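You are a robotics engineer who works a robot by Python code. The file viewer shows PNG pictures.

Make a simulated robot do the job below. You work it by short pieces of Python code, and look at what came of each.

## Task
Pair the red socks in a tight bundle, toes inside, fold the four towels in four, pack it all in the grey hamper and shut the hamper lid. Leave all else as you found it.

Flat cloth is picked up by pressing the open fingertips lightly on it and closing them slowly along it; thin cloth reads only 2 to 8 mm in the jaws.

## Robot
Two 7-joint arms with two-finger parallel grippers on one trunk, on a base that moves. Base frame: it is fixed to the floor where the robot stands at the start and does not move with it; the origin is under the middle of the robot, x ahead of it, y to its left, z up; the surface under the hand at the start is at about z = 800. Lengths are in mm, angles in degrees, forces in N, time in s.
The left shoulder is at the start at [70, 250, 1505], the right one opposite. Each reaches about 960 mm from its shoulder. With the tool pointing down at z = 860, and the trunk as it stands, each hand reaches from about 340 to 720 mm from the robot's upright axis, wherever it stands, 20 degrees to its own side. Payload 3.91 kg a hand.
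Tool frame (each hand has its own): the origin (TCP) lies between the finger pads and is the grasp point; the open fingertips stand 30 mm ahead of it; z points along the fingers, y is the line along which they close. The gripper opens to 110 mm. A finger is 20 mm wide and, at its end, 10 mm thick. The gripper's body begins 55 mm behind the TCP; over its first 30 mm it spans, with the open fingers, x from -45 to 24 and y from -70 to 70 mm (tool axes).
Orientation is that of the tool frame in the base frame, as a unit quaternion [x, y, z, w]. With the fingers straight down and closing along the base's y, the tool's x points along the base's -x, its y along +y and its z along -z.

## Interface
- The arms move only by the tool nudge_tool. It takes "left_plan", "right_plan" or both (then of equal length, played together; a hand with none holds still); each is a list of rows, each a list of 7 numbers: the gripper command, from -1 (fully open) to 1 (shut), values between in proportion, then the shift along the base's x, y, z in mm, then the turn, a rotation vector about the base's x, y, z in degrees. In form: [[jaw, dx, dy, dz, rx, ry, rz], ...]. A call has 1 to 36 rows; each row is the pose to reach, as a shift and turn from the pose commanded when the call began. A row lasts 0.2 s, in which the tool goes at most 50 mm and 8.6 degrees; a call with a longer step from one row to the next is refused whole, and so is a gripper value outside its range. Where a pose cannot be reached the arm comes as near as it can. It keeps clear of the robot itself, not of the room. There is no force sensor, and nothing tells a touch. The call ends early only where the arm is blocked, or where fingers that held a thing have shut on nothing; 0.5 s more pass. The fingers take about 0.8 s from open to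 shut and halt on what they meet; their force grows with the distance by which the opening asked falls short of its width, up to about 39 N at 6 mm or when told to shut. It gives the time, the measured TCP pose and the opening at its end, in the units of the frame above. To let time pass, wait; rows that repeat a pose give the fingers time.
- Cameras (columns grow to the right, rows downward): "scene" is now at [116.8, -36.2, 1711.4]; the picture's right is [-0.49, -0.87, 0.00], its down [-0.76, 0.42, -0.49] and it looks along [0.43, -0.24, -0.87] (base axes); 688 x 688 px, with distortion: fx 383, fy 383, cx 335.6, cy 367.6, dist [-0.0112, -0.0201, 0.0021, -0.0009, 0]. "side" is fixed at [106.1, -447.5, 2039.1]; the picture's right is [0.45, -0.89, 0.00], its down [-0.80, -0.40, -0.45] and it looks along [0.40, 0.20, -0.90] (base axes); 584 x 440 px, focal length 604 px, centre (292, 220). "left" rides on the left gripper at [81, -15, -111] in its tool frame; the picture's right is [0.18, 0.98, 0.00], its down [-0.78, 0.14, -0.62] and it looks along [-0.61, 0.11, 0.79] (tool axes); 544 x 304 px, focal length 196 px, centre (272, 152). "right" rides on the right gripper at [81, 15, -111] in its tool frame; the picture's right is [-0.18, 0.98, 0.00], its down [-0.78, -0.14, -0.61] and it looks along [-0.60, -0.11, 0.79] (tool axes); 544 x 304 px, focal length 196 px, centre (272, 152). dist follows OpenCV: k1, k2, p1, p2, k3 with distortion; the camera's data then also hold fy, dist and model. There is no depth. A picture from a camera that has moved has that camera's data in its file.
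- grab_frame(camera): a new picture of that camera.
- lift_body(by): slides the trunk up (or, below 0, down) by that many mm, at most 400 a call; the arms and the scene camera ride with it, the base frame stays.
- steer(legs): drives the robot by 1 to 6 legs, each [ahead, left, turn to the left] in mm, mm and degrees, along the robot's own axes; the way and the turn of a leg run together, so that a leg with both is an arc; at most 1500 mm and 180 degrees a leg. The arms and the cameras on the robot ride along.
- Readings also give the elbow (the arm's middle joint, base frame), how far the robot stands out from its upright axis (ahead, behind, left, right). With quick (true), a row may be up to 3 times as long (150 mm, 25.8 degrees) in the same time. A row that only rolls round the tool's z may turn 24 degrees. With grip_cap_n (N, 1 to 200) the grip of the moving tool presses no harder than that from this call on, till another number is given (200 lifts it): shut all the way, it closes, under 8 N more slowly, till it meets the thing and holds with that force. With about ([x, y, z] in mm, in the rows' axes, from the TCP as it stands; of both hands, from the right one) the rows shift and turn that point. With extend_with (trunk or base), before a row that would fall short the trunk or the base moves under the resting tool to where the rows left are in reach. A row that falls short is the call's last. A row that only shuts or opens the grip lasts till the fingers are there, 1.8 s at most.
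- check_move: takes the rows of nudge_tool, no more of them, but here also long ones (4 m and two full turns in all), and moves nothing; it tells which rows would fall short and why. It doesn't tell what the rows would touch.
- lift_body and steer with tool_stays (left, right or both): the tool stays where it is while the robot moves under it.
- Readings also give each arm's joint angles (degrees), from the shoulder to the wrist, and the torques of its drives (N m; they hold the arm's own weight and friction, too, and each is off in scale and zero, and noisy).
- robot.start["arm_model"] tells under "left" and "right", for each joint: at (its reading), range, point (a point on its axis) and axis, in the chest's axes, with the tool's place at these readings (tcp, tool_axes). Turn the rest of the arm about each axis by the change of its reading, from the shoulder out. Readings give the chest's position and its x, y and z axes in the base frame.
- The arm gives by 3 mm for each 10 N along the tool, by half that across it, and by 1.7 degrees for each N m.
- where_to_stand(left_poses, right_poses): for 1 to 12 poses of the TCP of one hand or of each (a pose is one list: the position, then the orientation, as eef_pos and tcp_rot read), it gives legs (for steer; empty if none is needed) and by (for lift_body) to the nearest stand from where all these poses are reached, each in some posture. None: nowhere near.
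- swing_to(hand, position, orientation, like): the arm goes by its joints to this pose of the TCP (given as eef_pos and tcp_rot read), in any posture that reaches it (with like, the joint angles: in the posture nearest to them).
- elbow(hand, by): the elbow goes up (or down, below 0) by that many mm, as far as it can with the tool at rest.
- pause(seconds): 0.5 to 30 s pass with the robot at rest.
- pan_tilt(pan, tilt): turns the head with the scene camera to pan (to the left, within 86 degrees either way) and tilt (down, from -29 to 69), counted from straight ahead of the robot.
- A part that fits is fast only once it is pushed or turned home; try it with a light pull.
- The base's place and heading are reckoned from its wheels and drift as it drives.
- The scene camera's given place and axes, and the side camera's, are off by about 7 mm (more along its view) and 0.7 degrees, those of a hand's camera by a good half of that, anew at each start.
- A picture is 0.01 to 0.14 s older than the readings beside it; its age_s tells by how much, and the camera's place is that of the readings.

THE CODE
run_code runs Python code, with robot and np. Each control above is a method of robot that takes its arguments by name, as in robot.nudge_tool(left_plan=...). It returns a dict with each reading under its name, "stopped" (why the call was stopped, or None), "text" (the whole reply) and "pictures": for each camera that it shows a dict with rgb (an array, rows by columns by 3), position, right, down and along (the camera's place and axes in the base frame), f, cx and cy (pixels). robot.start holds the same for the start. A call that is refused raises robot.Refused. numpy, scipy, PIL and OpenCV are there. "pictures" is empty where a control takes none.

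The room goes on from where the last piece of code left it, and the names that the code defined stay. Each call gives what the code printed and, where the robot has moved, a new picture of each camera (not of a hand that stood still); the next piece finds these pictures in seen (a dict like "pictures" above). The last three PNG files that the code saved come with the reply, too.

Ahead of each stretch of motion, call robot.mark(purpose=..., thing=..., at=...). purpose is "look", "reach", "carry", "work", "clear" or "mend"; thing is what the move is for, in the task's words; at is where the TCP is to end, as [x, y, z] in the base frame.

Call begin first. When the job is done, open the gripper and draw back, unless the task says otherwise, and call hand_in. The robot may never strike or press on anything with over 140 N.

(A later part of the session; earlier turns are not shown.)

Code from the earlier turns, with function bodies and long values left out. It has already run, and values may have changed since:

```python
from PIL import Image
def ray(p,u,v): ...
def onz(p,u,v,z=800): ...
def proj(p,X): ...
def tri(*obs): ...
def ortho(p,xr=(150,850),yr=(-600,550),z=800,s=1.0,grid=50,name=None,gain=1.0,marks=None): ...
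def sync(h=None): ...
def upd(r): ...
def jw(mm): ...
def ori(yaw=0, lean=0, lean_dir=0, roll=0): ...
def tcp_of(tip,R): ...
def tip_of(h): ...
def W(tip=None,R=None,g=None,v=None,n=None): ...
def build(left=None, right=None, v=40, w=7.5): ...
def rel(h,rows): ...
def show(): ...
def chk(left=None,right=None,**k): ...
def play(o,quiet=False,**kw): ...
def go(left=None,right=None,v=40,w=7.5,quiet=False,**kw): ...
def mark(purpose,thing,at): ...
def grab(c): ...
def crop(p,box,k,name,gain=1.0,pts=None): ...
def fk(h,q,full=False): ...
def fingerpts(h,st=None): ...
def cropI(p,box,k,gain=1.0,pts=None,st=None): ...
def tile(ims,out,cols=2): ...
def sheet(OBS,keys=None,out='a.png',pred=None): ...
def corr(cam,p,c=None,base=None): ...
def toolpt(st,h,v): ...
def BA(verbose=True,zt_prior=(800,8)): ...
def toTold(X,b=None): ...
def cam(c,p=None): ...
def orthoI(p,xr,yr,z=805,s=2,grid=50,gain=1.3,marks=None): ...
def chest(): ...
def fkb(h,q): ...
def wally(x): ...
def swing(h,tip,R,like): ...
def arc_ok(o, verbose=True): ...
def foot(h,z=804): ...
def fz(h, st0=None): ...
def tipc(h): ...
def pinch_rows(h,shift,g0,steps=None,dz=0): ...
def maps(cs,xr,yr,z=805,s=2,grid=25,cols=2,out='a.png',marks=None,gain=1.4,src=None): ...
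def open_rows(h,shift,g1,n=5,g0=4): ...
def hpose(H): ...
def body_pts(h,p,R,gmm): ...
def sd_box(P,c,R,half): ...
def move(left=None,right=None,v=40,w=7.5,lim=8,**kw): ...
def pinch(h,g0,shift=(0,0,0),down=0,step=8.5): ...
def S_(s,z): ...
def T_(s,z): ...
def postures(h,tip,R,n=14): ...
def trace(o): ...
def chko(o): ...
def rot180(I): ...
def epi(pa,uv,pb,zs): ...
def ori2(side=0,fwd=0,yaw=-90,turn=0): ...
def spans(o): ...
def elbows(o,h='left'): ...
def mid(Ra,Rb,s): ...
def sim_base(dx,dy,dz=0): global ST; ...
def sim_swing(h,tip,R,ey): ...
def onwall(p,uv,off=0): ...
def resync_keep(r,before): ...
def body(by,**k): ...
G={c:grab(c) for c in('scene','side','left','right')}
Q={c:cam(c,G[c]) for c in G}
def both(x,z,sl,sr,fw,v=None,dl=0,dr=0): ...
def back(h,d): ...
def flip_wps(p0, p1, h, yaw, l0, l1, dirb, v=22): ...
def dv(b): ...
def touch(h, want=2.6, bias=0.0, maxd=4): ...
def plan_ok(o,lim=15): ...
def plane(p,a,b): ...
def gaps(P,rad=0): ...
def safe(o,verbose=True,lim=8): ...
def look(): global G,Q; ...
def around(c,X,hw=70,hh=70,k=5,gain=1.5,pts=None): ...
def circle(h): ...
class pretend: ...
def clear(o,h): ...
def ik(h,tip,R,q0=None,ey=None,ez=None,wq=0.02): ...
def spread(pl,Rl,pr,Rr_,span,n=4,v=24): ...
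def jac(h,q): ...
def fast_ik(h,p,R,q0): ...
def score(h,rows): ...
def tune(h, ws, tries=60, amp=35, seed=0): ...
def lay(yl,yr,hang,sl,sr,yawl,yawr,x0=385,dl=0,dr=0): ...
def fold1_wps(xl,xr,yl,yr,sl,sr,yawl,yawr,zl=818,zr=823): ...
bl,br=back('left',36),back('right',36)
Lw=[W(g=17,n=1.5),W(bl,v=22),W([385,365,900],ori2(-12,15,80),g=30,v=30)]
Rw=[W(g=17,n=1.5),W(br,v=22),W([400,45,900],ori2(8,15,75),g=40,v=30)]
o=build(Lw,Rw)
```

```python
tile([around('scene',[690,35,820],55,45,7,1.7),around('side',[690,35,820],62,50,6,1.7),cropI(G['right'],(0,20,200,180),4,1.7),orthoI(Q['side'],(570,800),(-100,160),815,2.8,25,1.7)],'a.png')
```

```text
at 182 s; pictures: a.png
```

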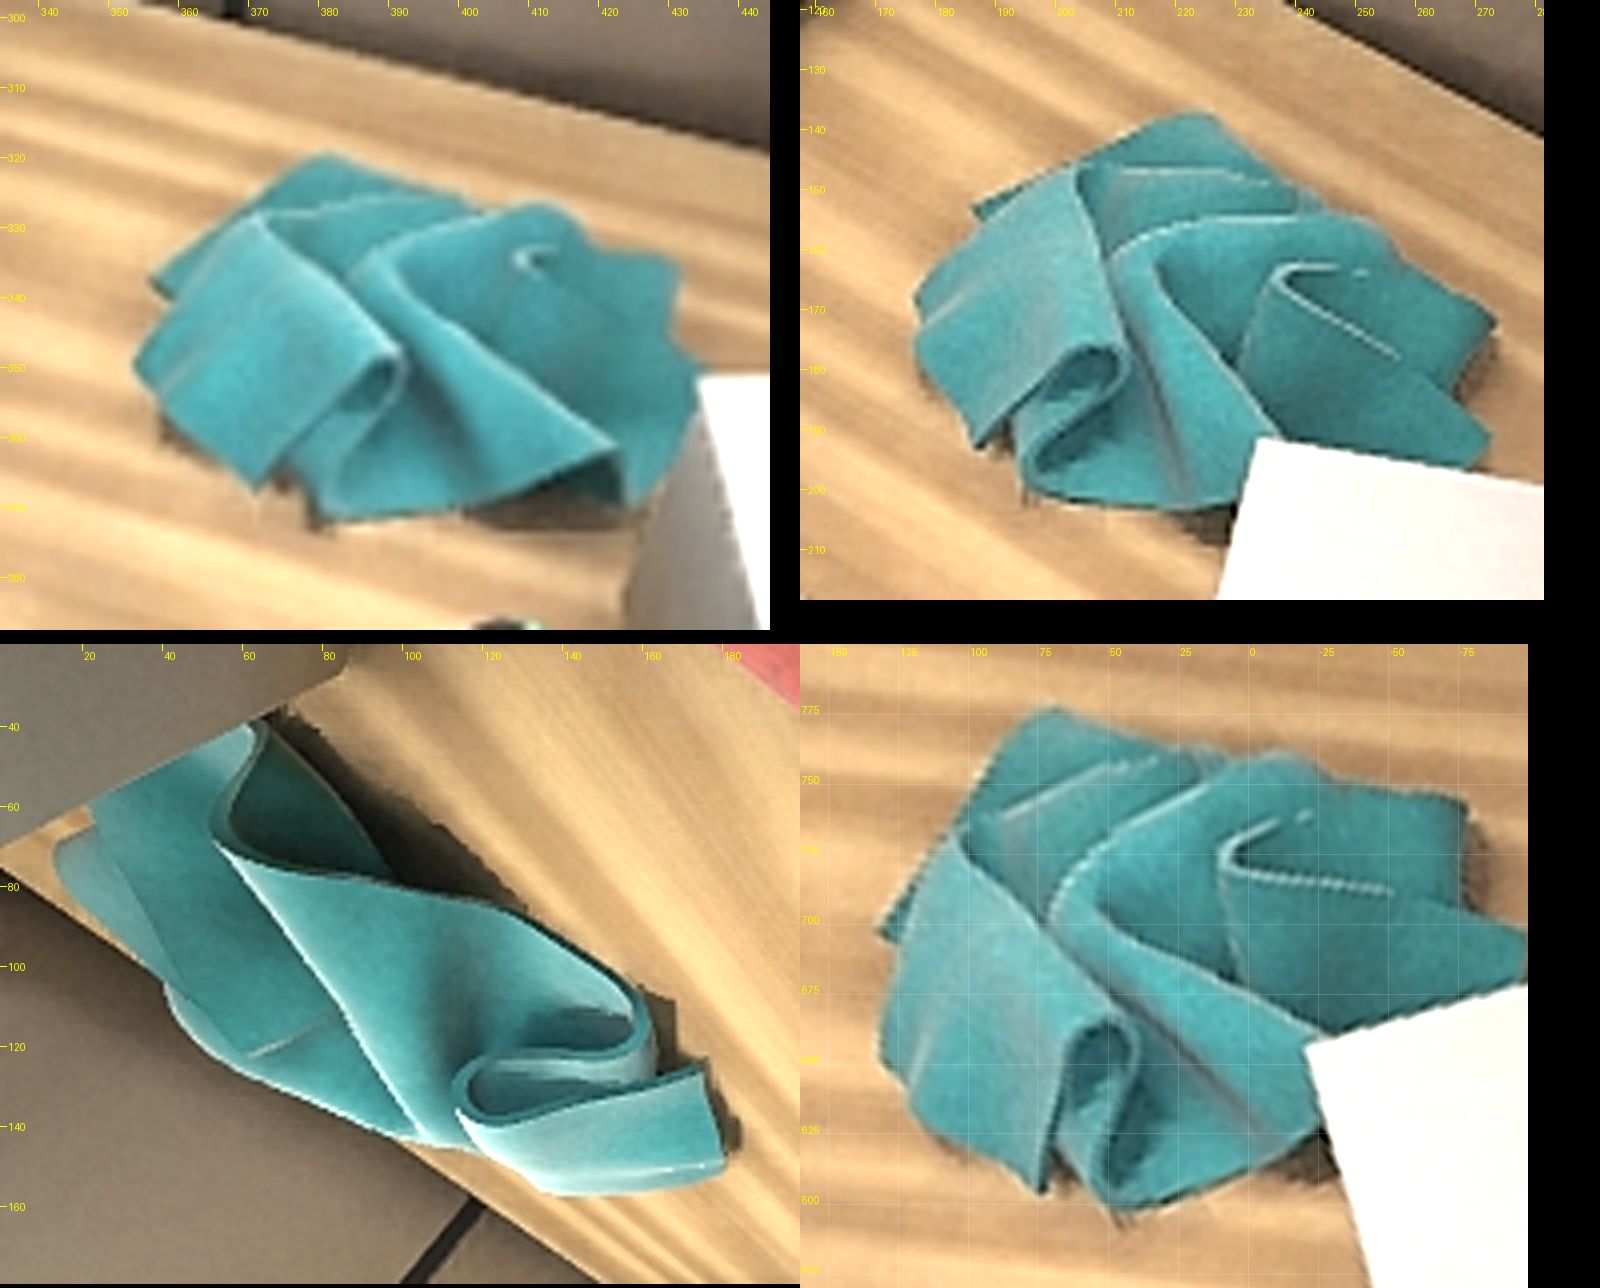

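```python
print(tri((Q['scene'],370.8,367.2),(Q['side'],187,193),(Q['right'],174.5,126)))
print(tri((Q['scene'],388.5,349),(Q['side'],204,176),(Q['right'],115,139)))
print(tri((Q['scene'],357,355),(Q['side'],177,177),(Q['right'],180,150)))
print(onz(Q['right'],180,125,800))
# white: right end
for c,z in(('right',803),):
    pass
tile([cropI(G['right'],(190,50,340,150),6,1.0)],'a.png',1)
Rp=ori(0,7,90)
Lw=[W([440,250,915],ori(45,10,20),g=45),W([455,95,860],Rp,g=56,v=35),W([455,74,815],Rp,v=16)]
Rw=[W([400,0,985],ori(50,15,20),g=40),W([470,-80,1020],ori(30,20,20),v=35),W([490,-85,1020],ori(25,20,20))]
o=build(Lw,Rw); plan_ok(o,8)
```

```text
(array([606.7,  75.7, 811.5]), [3.3, 0.7, 3.8])
(array([635.2,  36.8, 871.9]), [4.6, 1.6, 5.8])
(array([630.7, 117.4, 821.4]), [4.8, 3.4, 4.2])
[613.6  81.1 800. ]
left 15 rows; elbow end [ 167.3  247.2 1153.8] y range 247.0 391.0 ik err 0.0 q4 46.0 96.0 q6 -91.0 q7 37.0 74.0 {}
right 15 rows; elbow end [  75.  -138.6 1092.7] y range -179.0 -139.0 ik err 0.0 q4 102.0 115.0 q6 -96.0 q7 -40.0 -19.0 {}
hands gap 24
check: every row is in reach
at 182 s; pictures: scene, side, a.png
```

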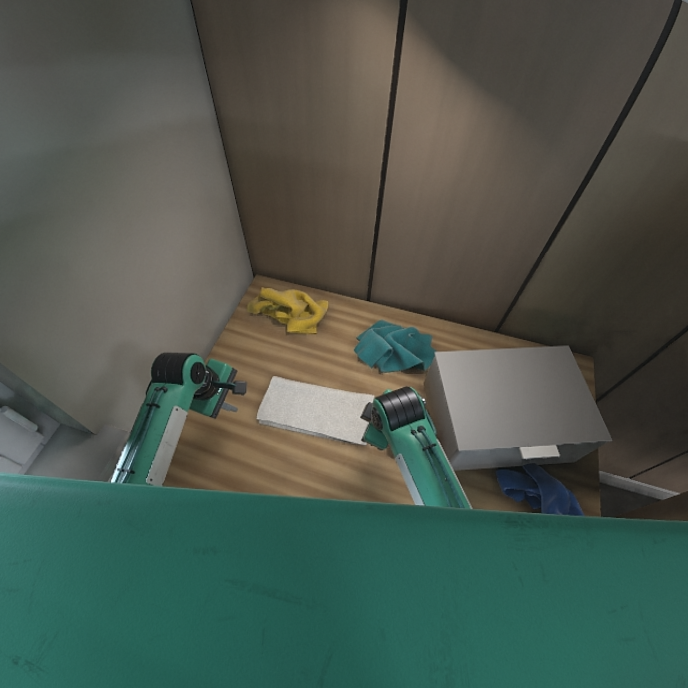

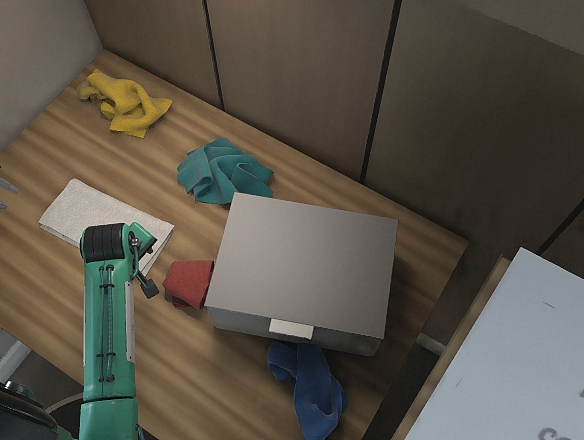

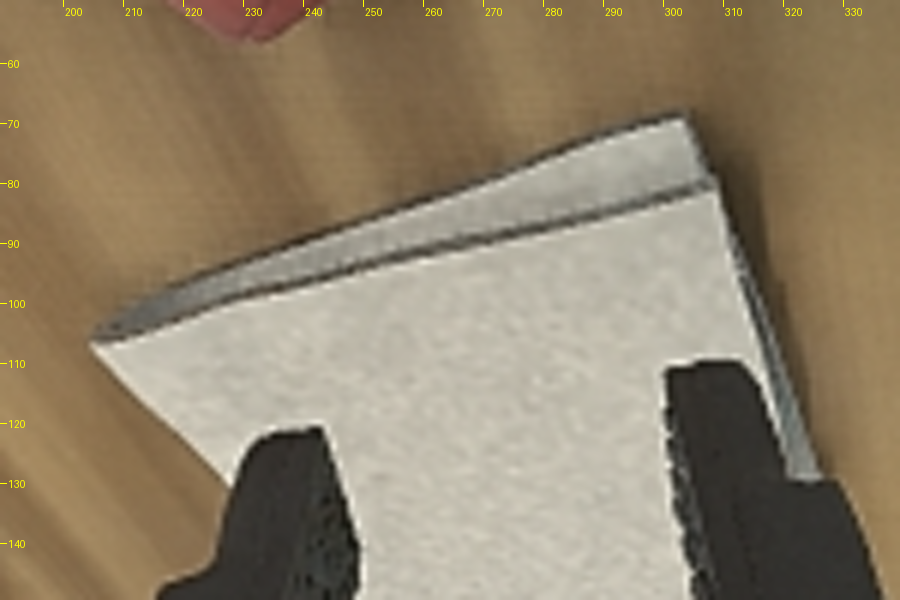

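```python
Rp=ori(0,5,90)
Lw=[W([435,260,915],ori(48,10,20),g=45),W([454,100,865],Rp,g=56,v=35),W([454,75,820],Rp,v=22),W([454,75,799],v=11)]
Rw=[W([400,-10,995],ori(50,15,20),g=40),W([470,-110,1020],ori(30,20,20),v=35),W([490,-125,1020],ori(25,20,20)),W()]
o=build(Lw,Rw)
if plan_ok(o,8):
    mark('reach','white towel',tcp_of(Lw[-1]['tip'],Rp)); play(o); print(touch('left'))
    look(); tile([cropI(G['left'],(150,20,420,200),4,1.2),orthoI(Q['left'],(370,540),(10,190),803,4,25,1.1,foot('left'))],'a.png')
```

```text
left 16 rows; elbow end [ 166.9  246.9 1153.6] y range 247.0 391.0 ik err 0.0 q4 43.0 96.0 q6 -91.0 q7 36.0 75.0 {}
right 16 rows; elbow end [  74.8 -160.5 1090.7] y range -180.0 -155.0 ik err 0.0 q4 103.0 116.0 q6 -97.0 q7 -40.0 -22.0 {}
hands gap 59
check: every row is in reach
rows 16 t 185.9 wall 2
left tip [456.4  74.1 800.1] err [ 2.3 -1.1  1.1] w 55.5 elb [164.8, 248.0, 1150.0] q [28.8, -10.6, -48.5, 44.9, 10.7, -75.5, 36.6]
right tip [ 490.3 -124.4 1021. ] err [0.2 0.6 1. ] w 40.0 elb [74.0, -164.0, 1089.0] q [4.5, -2.6, 4.7, 111.1, 2.7, -96.0, -21.7]
(1.4858409427523385, np.float64(1.1141590572476616))
at 186 s; pictures: scene, right, left, side
```

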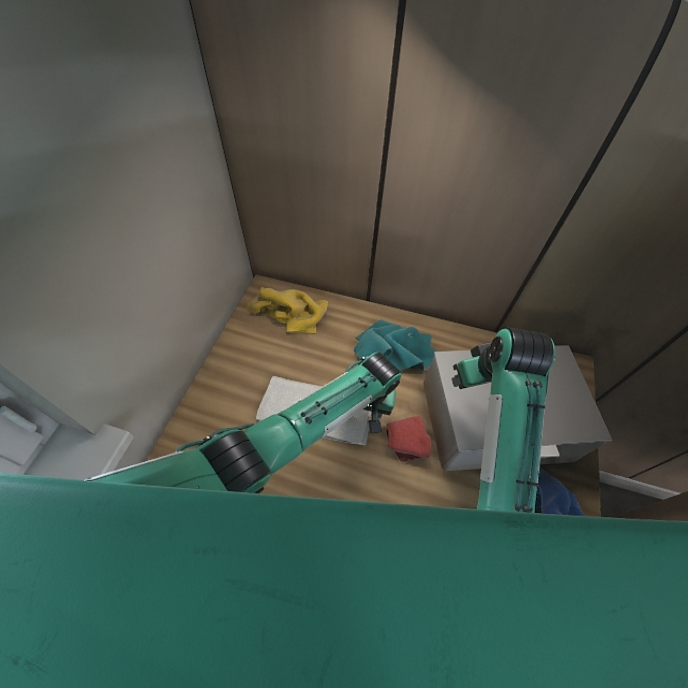

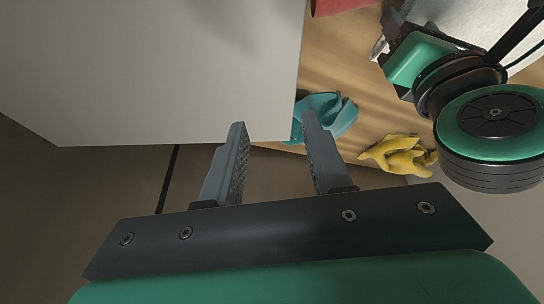

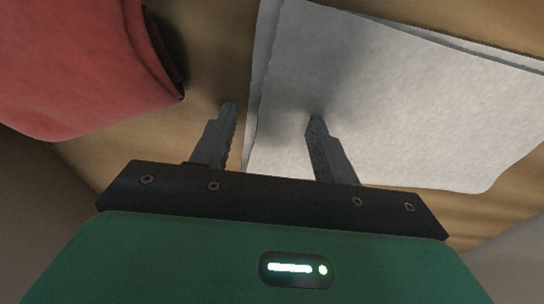

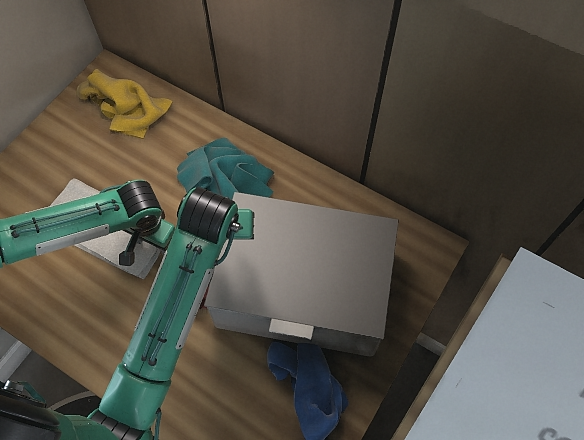

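```python
rows=pinch('left',56,(0,19,-1.5),3.0,step=8)
mark('work','white towel',rows[-1][0]); play({'left':rows})
move(left=[W(tipc('left')+[0,6,36],ori(0,8,90),v=18)])
look(); tile([cropI(G['left'],(150,10,420,200),3,1.2),around('right',tipc('left'),70,55,5,1.2),around('scene',tipc('left'),50,40,7,1.0),around('side',tipc('left'),50,40,7,1.0)],'a.png')
```

```text
rows 8 t 187.7 wall 2
left tip [458.   89.2 800.7] err [ 3.9 -4.9  6.2] w 8.7 elb [163.1, 259.9, 1147.1] q [28.4, -8.9, -47.8, 46.7, 11.5, -75.8, 35.2]
right tip [ 489.8 -125.3 1020.8] err [-0.2 -0.3  0.8] w 40.0 elb [74.0, -164.0, 1089.0] q [4.6, -2.6, 4.7, 111.0, 2.7, -96.0, -21.7]
left 3 rows; elbow end [ 158.5  271.3 1144.2] y range 264.0 271.0 ik err 0.0 q4 48.0 53.0 q6 -83.0 q7 35.0 36.0 {}
rows 3 t 189.3 wall 2
left tip [454.9 100.8 830.6] err [0.8 0.9 0.1] w 6.8 elb [159.1, 277.9, 1142.1] q [27.9, -6.1, -50.0, 55.0, 11.2, -83.2, 37.5]
right tip [ 491.1 -124.5 1020.7] err [1.1 0.5 0.7] w 40.0 elb [74.0, -164.0, 1089.0] q [4.5, -2.6, 4.7, 111.1, 2.7, -96.0, -21.7]
at 189 s; pictures: scene, left, side, a.png
```

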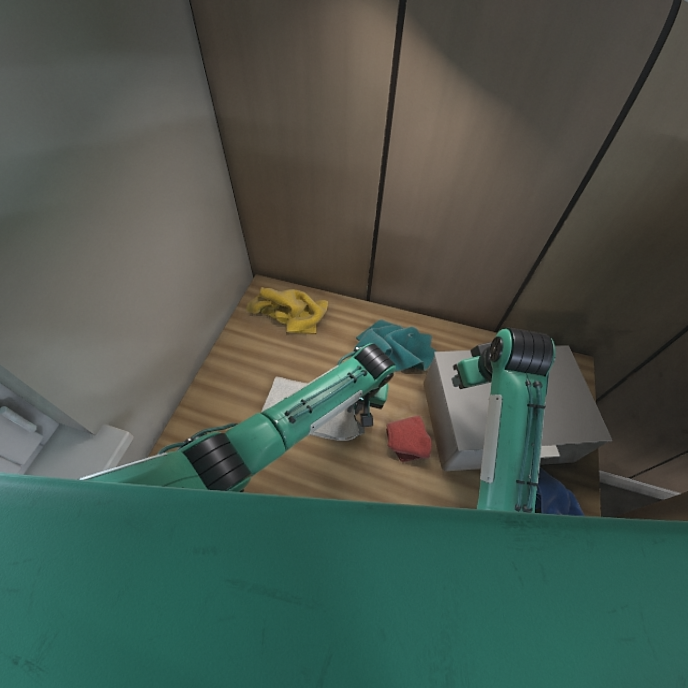

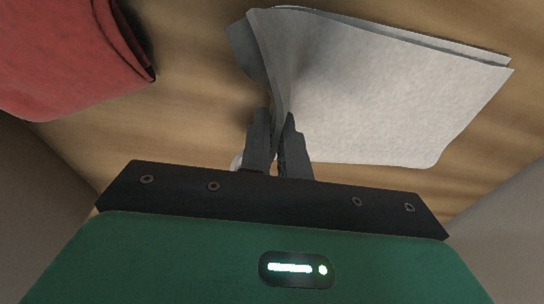

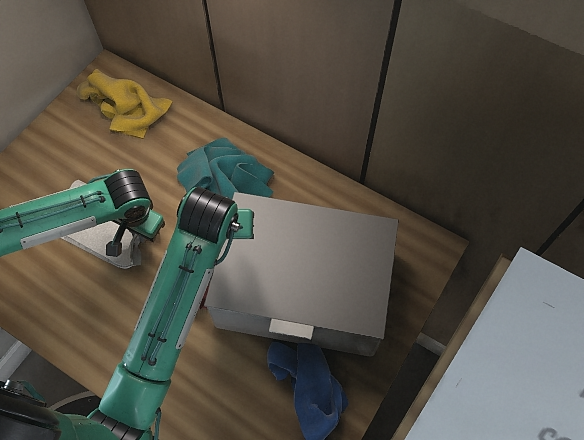

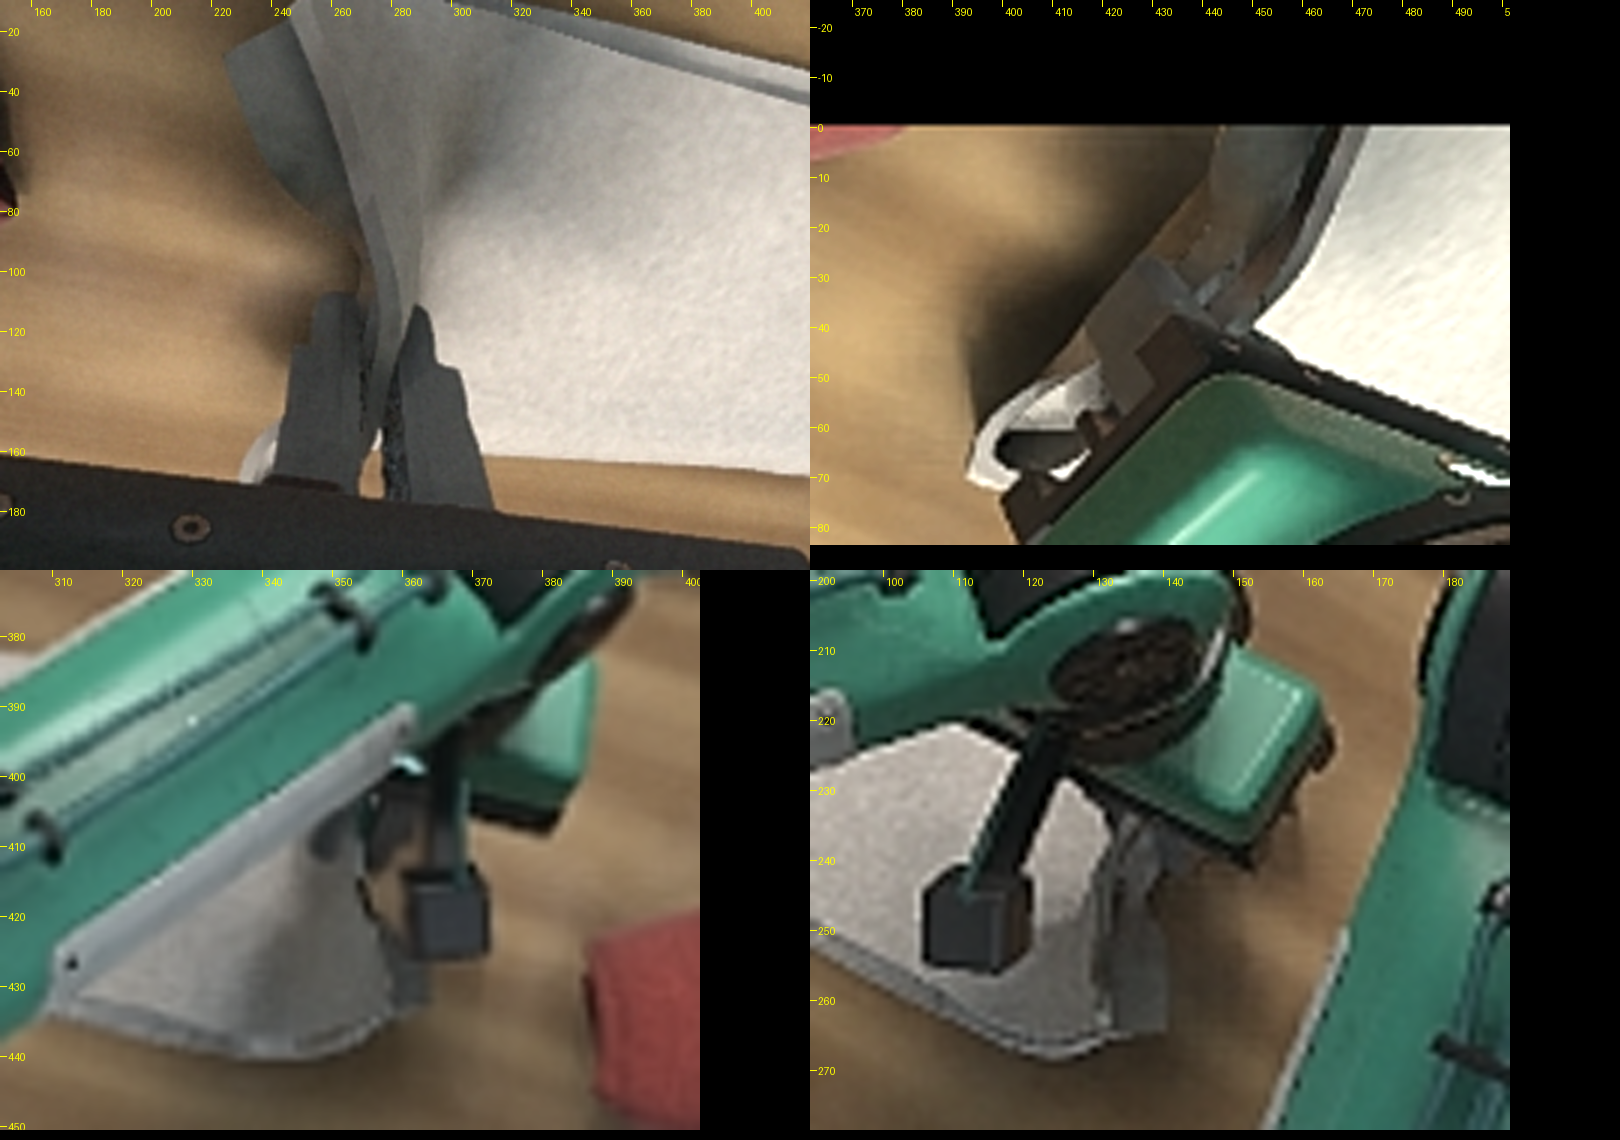

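```python
for uv,z in(((512,60),802),((515,69),806),((432,167),806)): print(onz(Q['left'],*uv,z).round())
print(onz(Q['scene'],258,421,806).round(),onz(Q['scene'],273,377,806).round(),onz(Q['side'],75,179,806).round())
x=455
Lw=[W([x,122,860],ori(0,3,90),v=20),W([x,160,880],ori(0,8,-90),v=22),W([x,200,884],ori(0,18,-90),v=22),W([x,245,868],ori(0,29,-90),v=22),W([x,277,842],ori(0,37,-90),v=20),W([x,291,817],ori(0,40,-90),v=13)]
o=build(Lw); plan_ok(o,8)
```

```text
[385. 329. 802.]
[391. 335. 806.]
[521. 343. 806.]
[390. 332. 806.] [522. 333. 806.] [523. 333. 806.]
left 13 rows; elbow end [ 116.5  414.2 1135. ] y range 293.0 418.0 ik err 0.0 q4 49.0 75.0 q6 -86.0 q7 -15.0 36.0 {'hand-table': (31, 12)}
check: every row is in reach
at 189 s; pictures: scene, side
```

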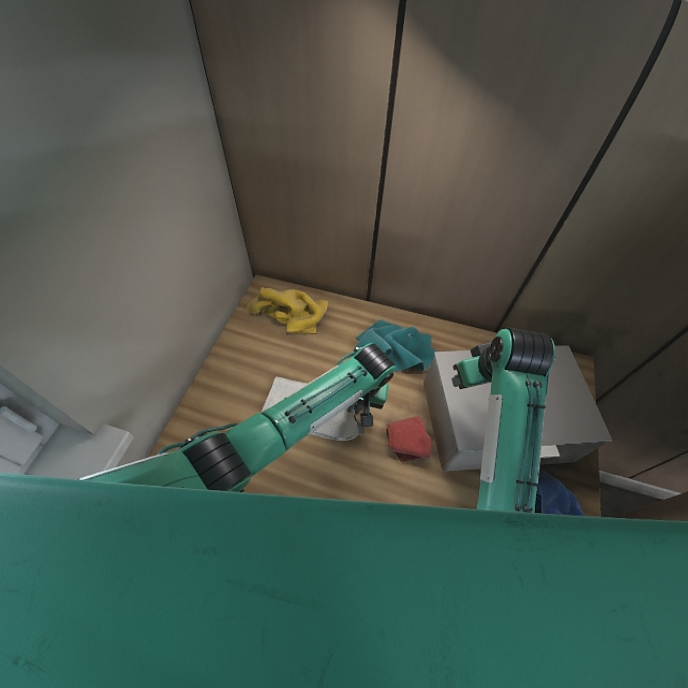

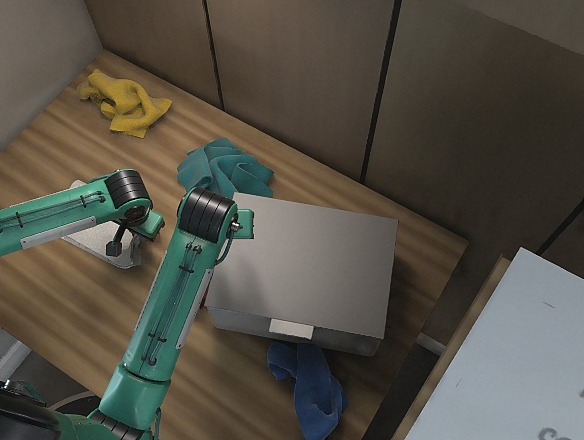

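```python
Lw[-2]['tip'][1]=274; Lw[-1]['tip'][1]=288
mark('work','white towel',tcp_of(Lw[-1]['tip'],Lw[-1]['R'])); move(left=Lw)
look(); tile([cropI(G['left'],(130,0,430,200),3,1.1),orthoI(Q['scene'],(350,560),(140,380),812,3,25,1.0),around('side',tipc('left')+[0,-30,0],60,45,6.5,1.0),around('scene',tipc('left')+[0,-30,0],55,42,7,1.0)],'a.png')
```

```text
left 12 rows; elbow end [ 116.1  412.8 1134.5] y range 295.0 416.0 ik err 0.0 q4 49.0 74.0 q6 -86.0 q7 -15.0 36.0 {'hand-table': (31, 11)}
rows 12 t 192.6 wall 6
left tip [455.5 289.6 816.7] err [ 0.4  1.6 -0.3] w 6.5 elb [112.1, 415.0, 1132.9] q [22.9, 13.1, -19.7, 50.2, 62.0, -75.3, -14.4]
right tip [ 490.6 -123.4 1020.6] err [0.6 1.7 0.6] w 40.0 elb [74.0, -164.0, 1089.0] q [4.5, -2.6, 4.7, 111.0, 2.7, -96.0, -21.7]
at 193 s; pictures: scene, left, side, a.png
```

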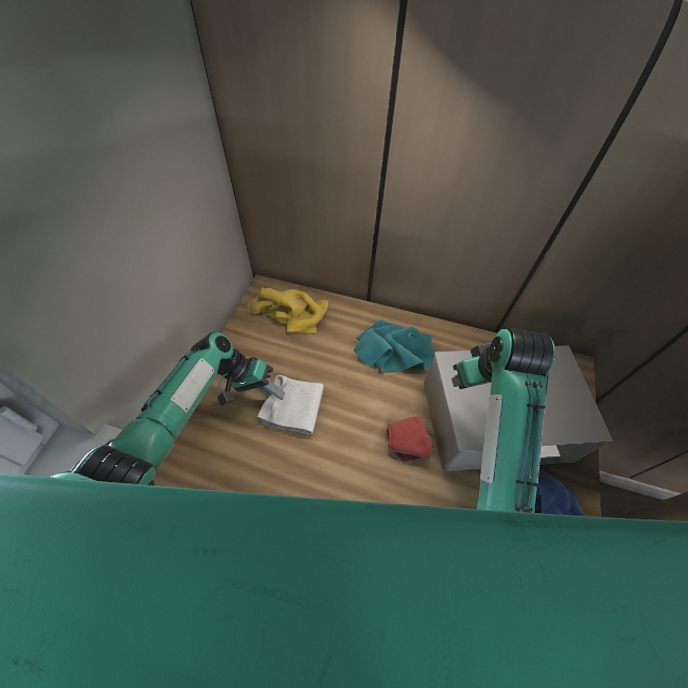

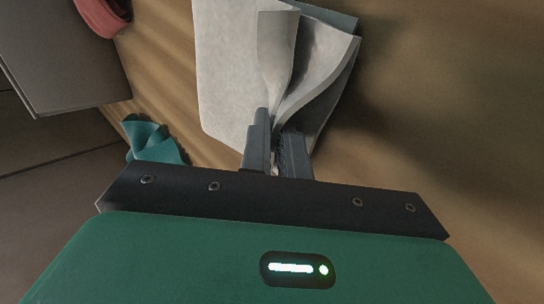

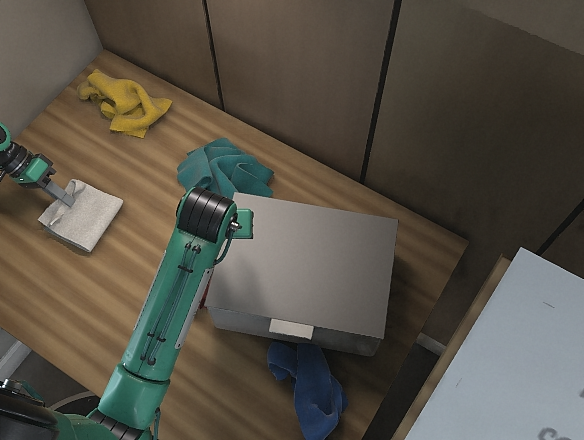

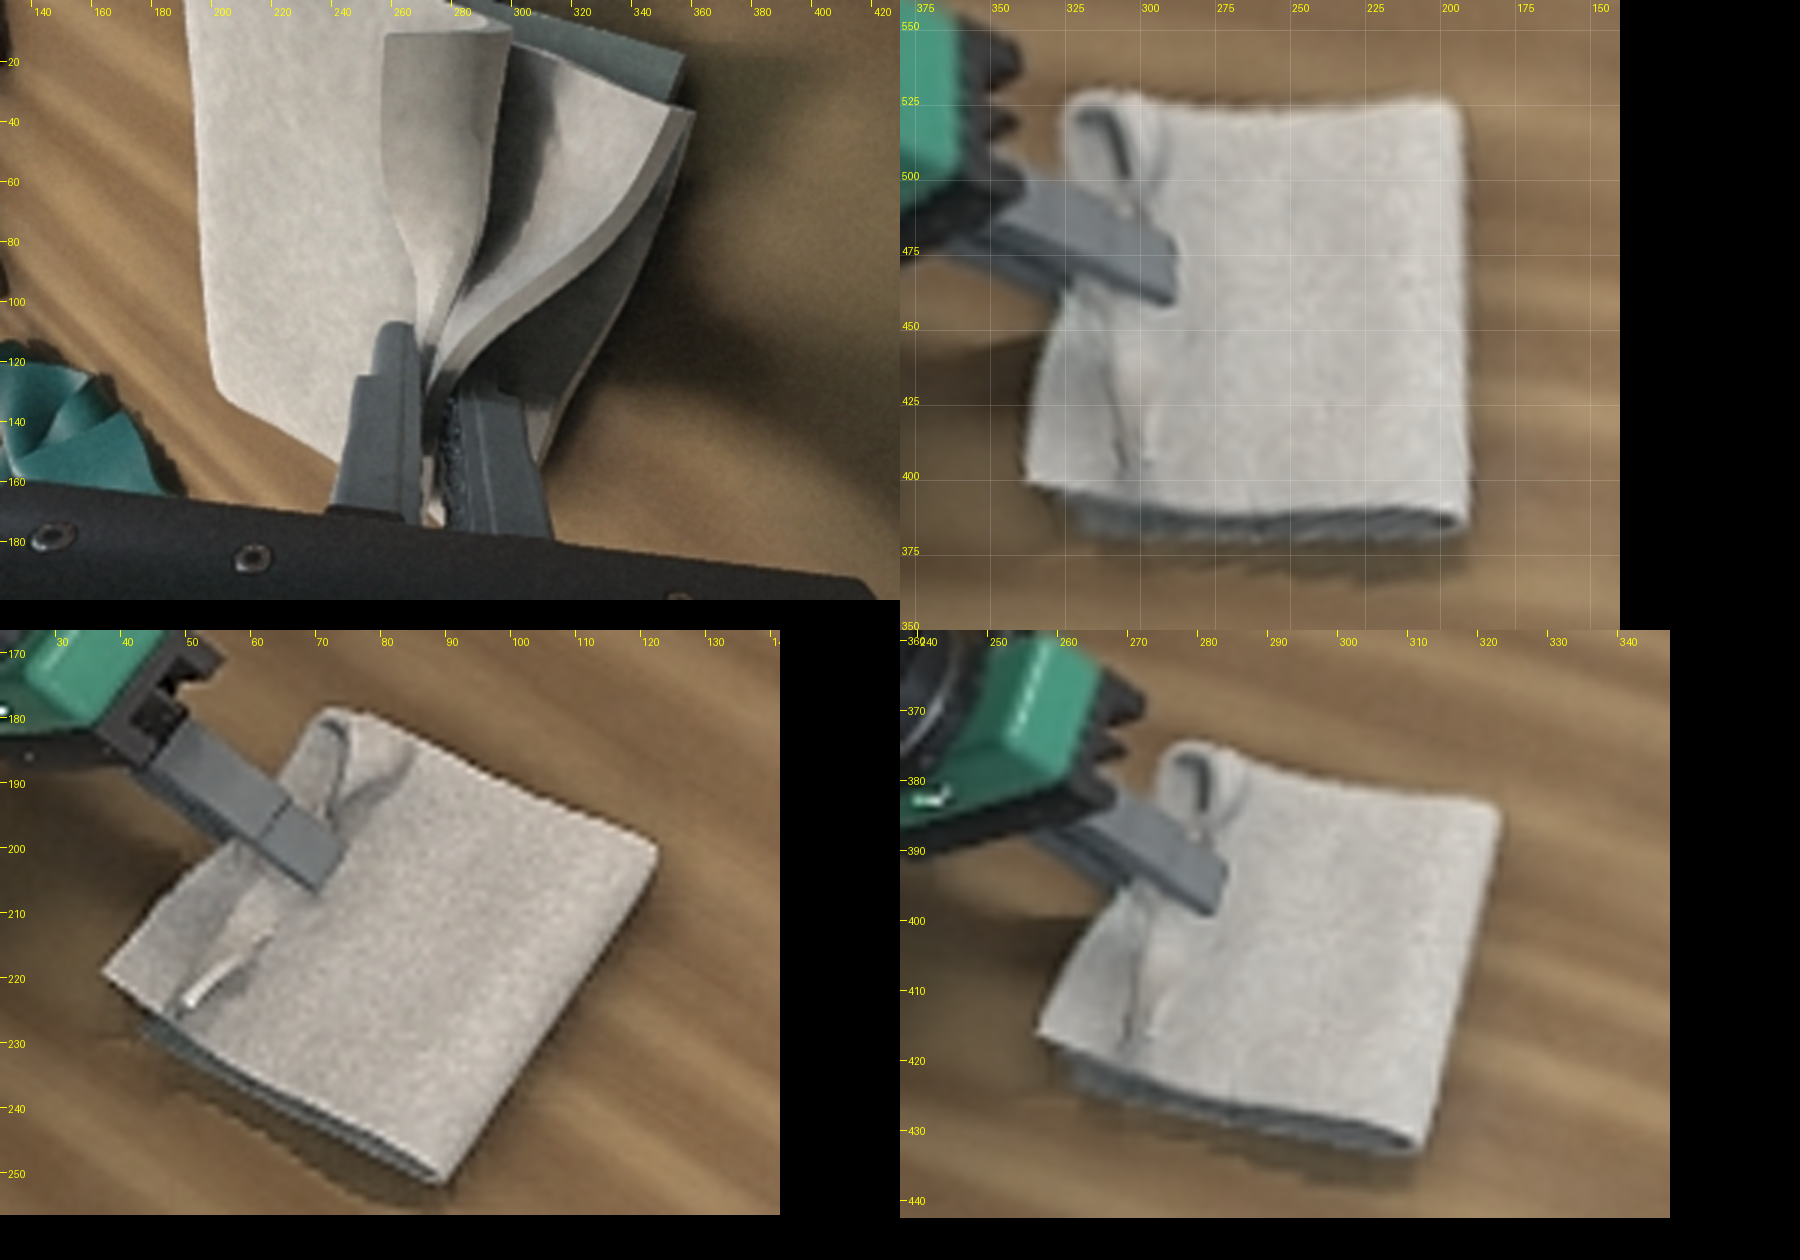

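```python
t=tipc('left')
Lw=[W(t+[0,0,3],g=18,n=1.5),W(t+[0,28,5],v=14),W(t+[0,58,10],v=18),W([470,350,880],ori(0,15,-90),g=50,v=28)]
mark('clear','white towel',tcp_of(Lw[-1]['tip'],Lw[-1]['R'])); move(left=Lw)
look(); tile([cropI(G['left'],(60,0,360,200),3,1.1),orthoI(Q['scene'],(350,560),(140,380),812,3,25,1.0),around('side',[455,262,810],60,45,6.5,1.0),around('scene',[455,262,810],55,42,7,1.0)],'a.png')
```

```text
left 9 rows; elbow end [ 106.6  456.1 1144.9] y range 415.0 456.0 ik err 0.0 q4 47.0 70.0 q6 -82.0 q7 -18.0 7.0 {'hand-table': (33, 0), 'arm-wall': (15, 4), 'arm-sill': (36, 4)}
NOT SAFE
at 193 s; pictures: a.png
```

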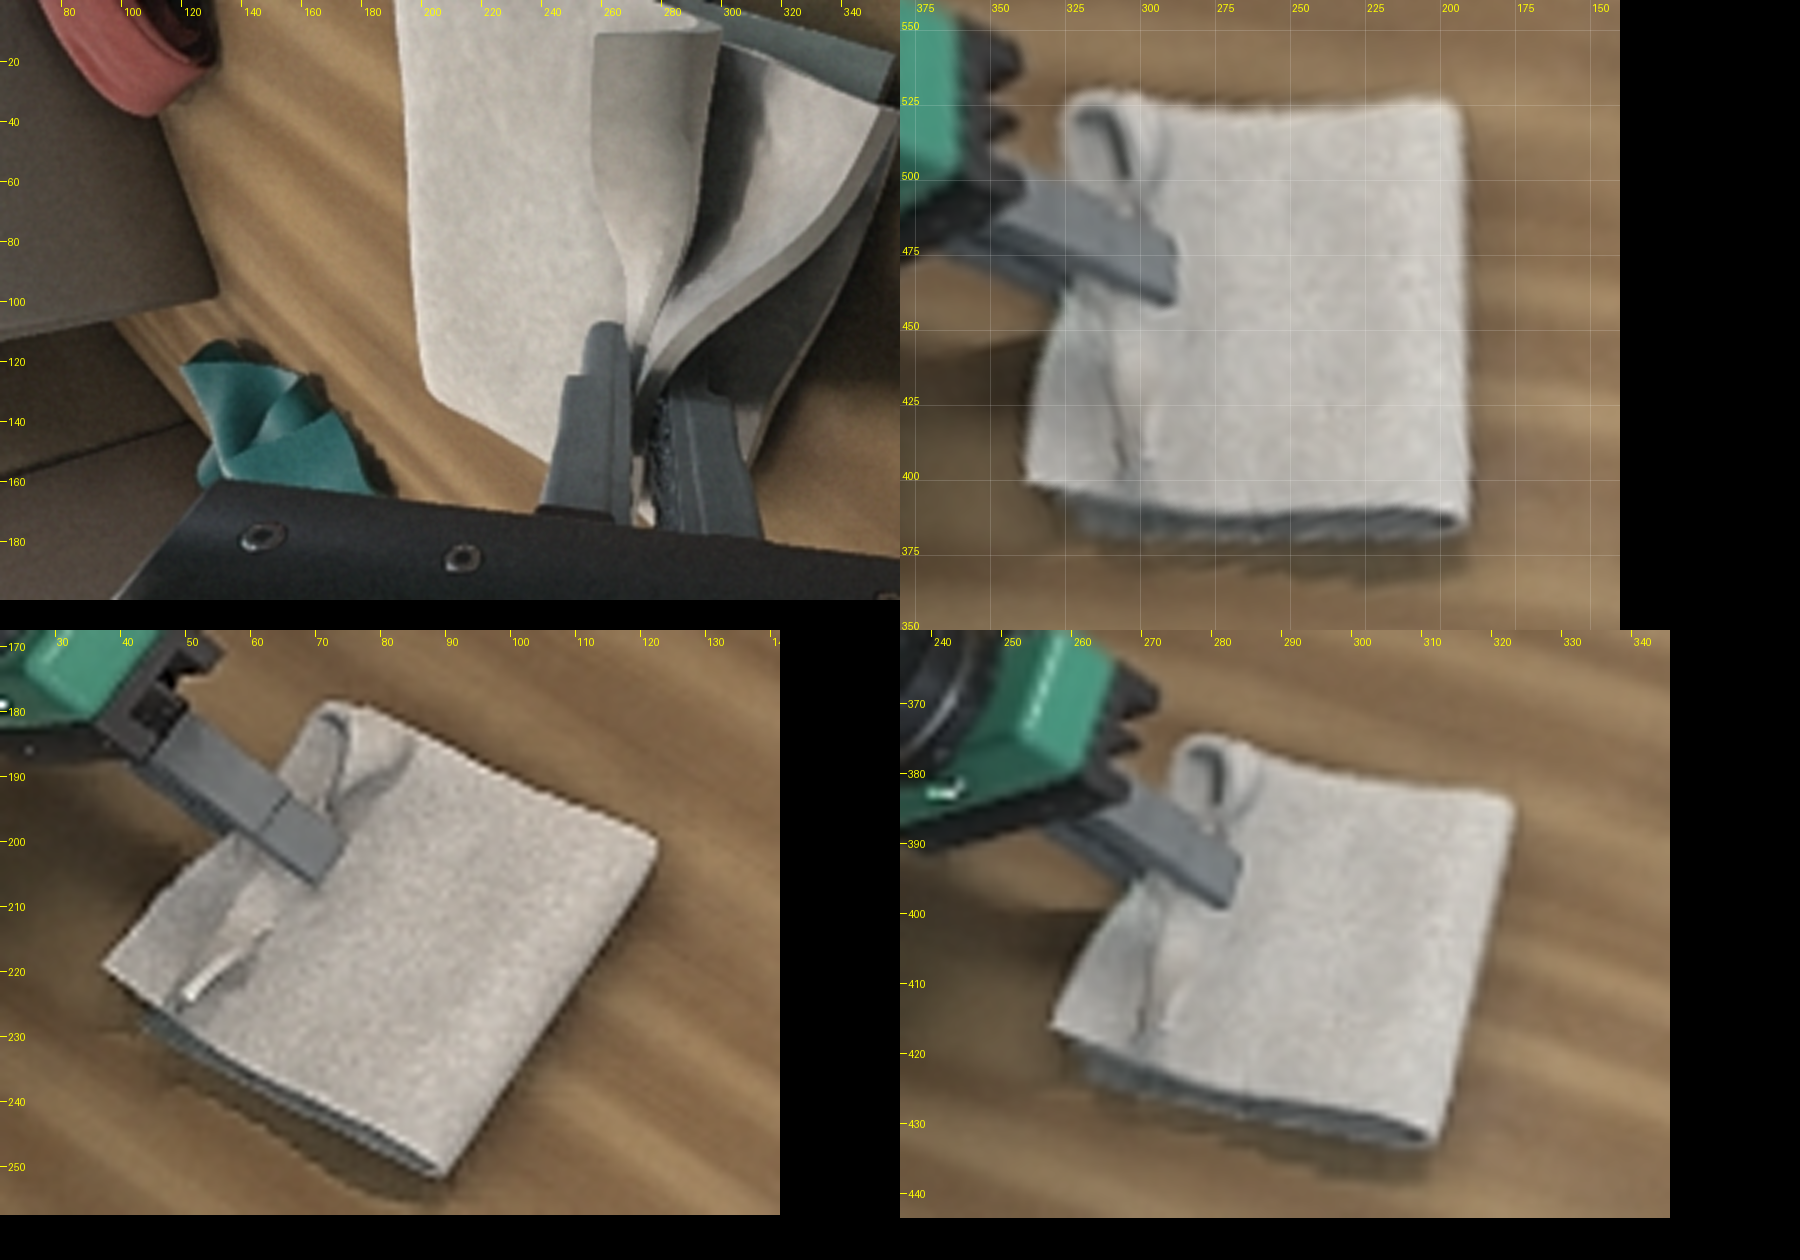

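```python
t=tipc('left')
Lw=[W(t+[0,0,3],g=18,n=1.5),W(t+[0,27,4],ori(0,33,-90),v=14),W(t+[0,55,8],ori(0,26,-90),v=18),W([465,345,875],ori(0,10,-90),g=50,v=28)]
mark('clear','white towel',tcp_of(Lw[-1]['tip'],Lw[-1]['R'])); move(left=Lw)
look(); tile([cropI(G['left'],(60,0,360,200),3,1.1),orthoI(Q['scene'],(350,560),(140,380),812,3,25,1.0),around('side',[455,262,810],60,45,6.5,1.0),around('scene',[455,262,810],55,42,7,1.0)],'a.png')
```

```text
left 8 rows; elbow end [ 104.5  452.1 1142.3] y range 415.0 452.0 ik err 0.0 q4 50.0 71.0 q6 -83.0 q7 -14.0 11.0 {'hand-table': (33, 0)}
rows 8 t 194.7 wall 3
left tip [465.4 345.9 874.7] err [ 0.3  1.  -0.3] w 49.6 elb [102.0, 454.0, 1143.0] q [23.1, 19.6, -30.2, 72.3, 37.6, -82.6, 11.5]
right tip [ 490.6 -123.6 1020.6] err [0.6 1.5 0.6] w 40.0 elb [74.0, -164.0, 1089.0] q [4.5, -2.6, 4.7, 111.0, 2.7, -96.0, -21.7]
at 195 s; pictures: scene, left, side, a.png
```

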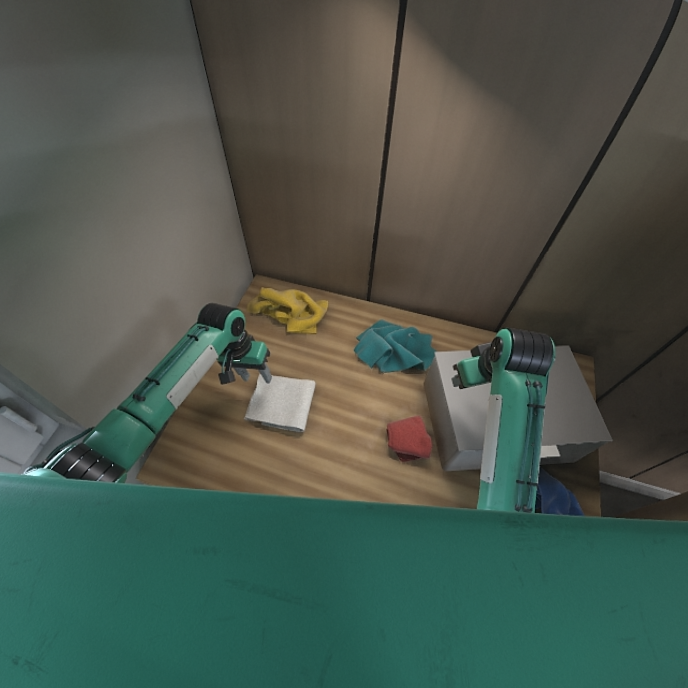

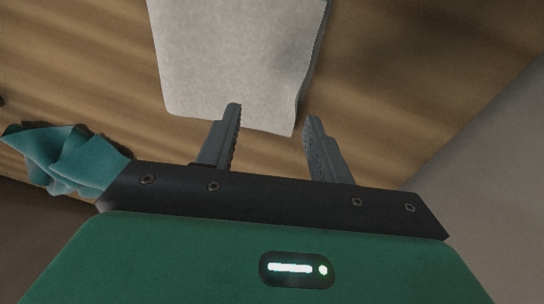

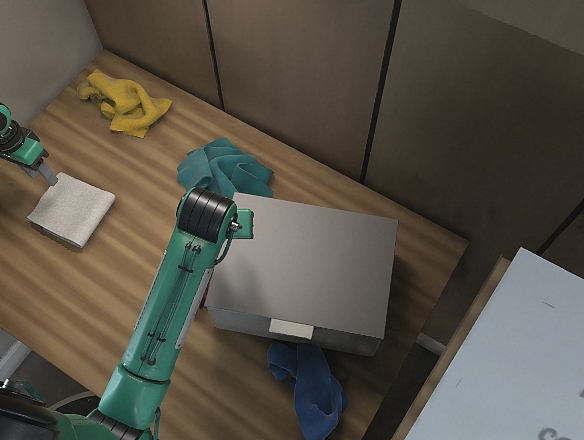

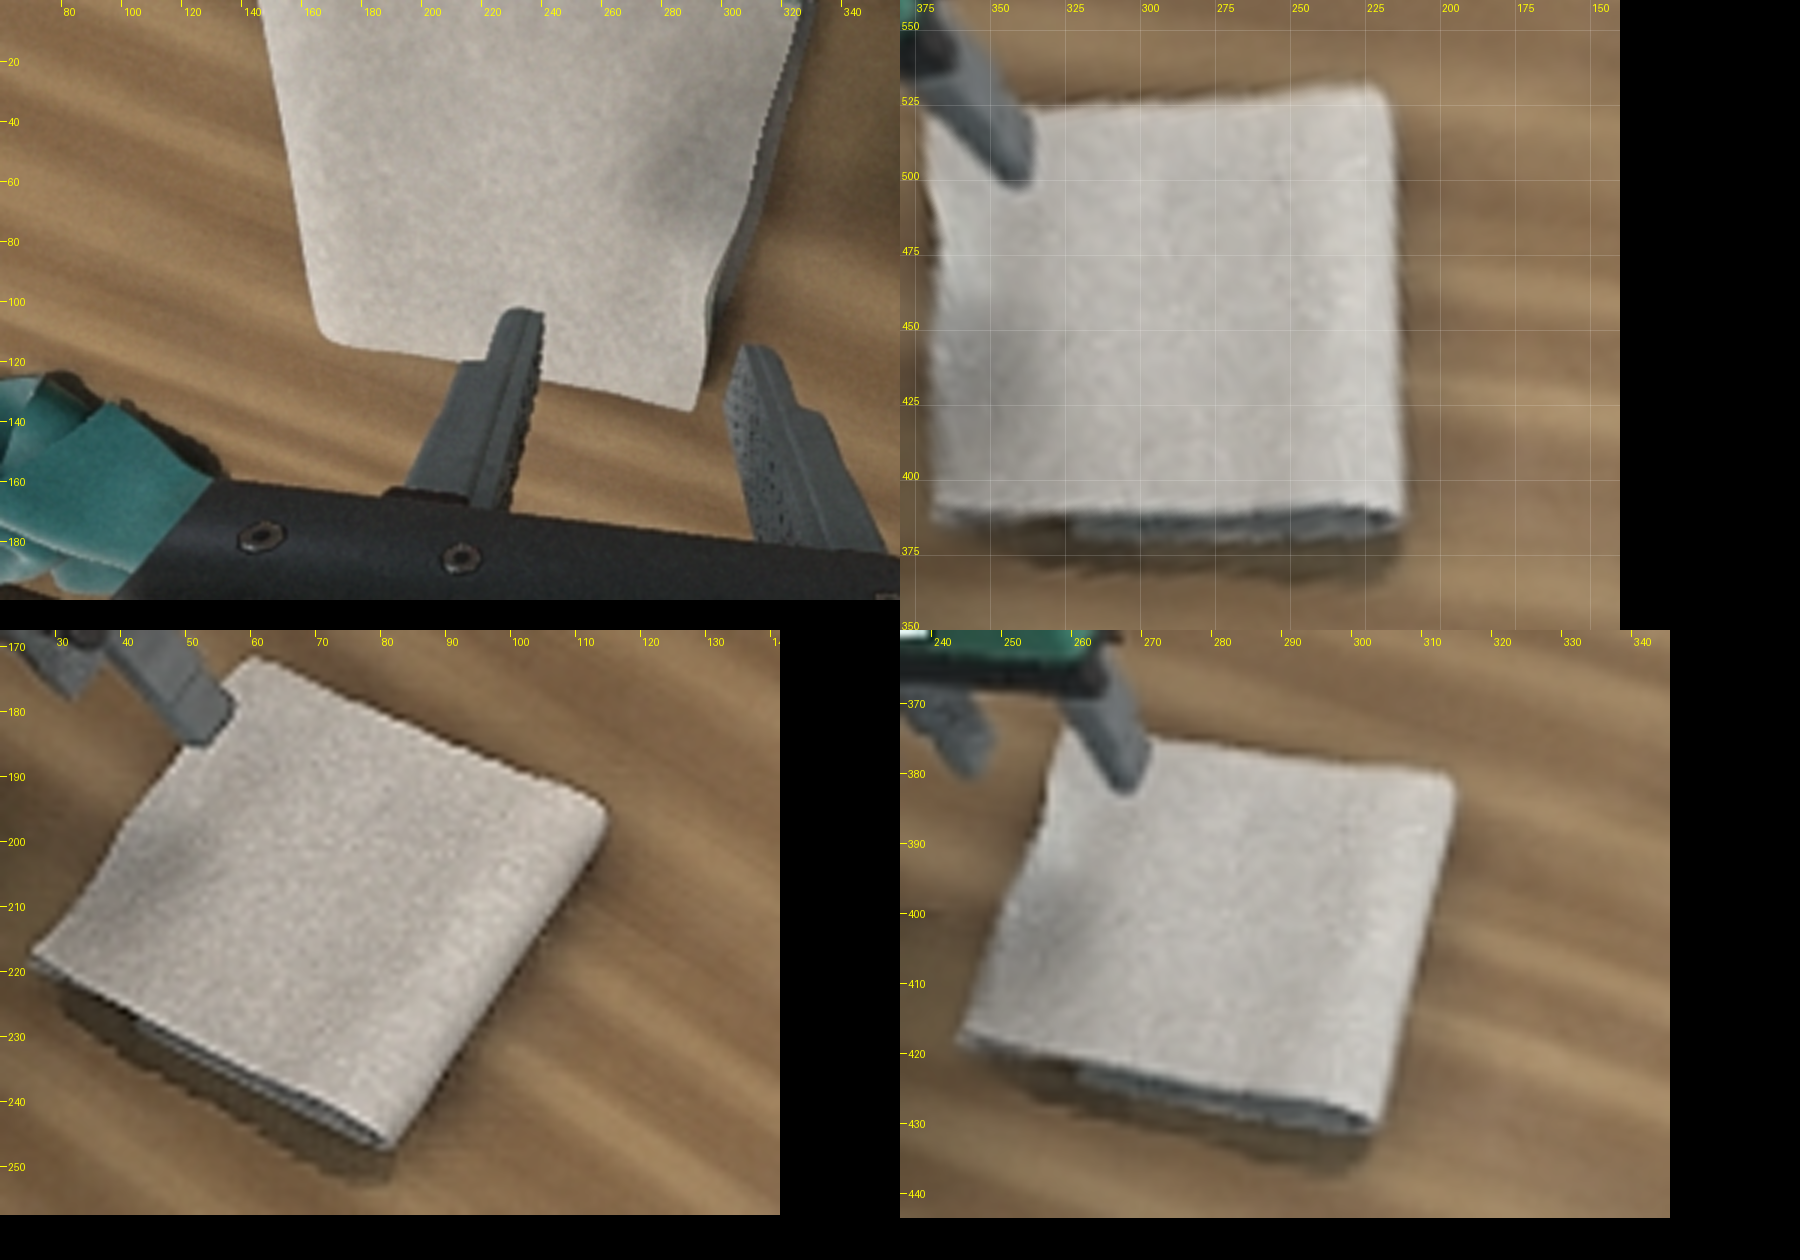

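```python
tile([orthoI(Q['left'],(370,550),(290,400),806,5,10,1.3),orthoI(Q['side'],(370,550),(290,400),806,5,10,1.1),orthoI(Q['scene'],(370,550),(290,400),806,5,10,1.1)],'a.png',3)
print(tri((Q['side'],26.5,217),(Q['scene'],244,417)), tri((Q['side'],60,171.5),(Q['left'],291,136)))
cropI(G['left'],(260,0,360,140),7,1.6).save('b.png')
```

```text
(array([391.3, 370.1, 809.6]), [0.0, 0.0]) (array([518.3, 368.9, 814. ]), [3.5, 3.5])
at 195 s; pictures: a.png, b.png
```

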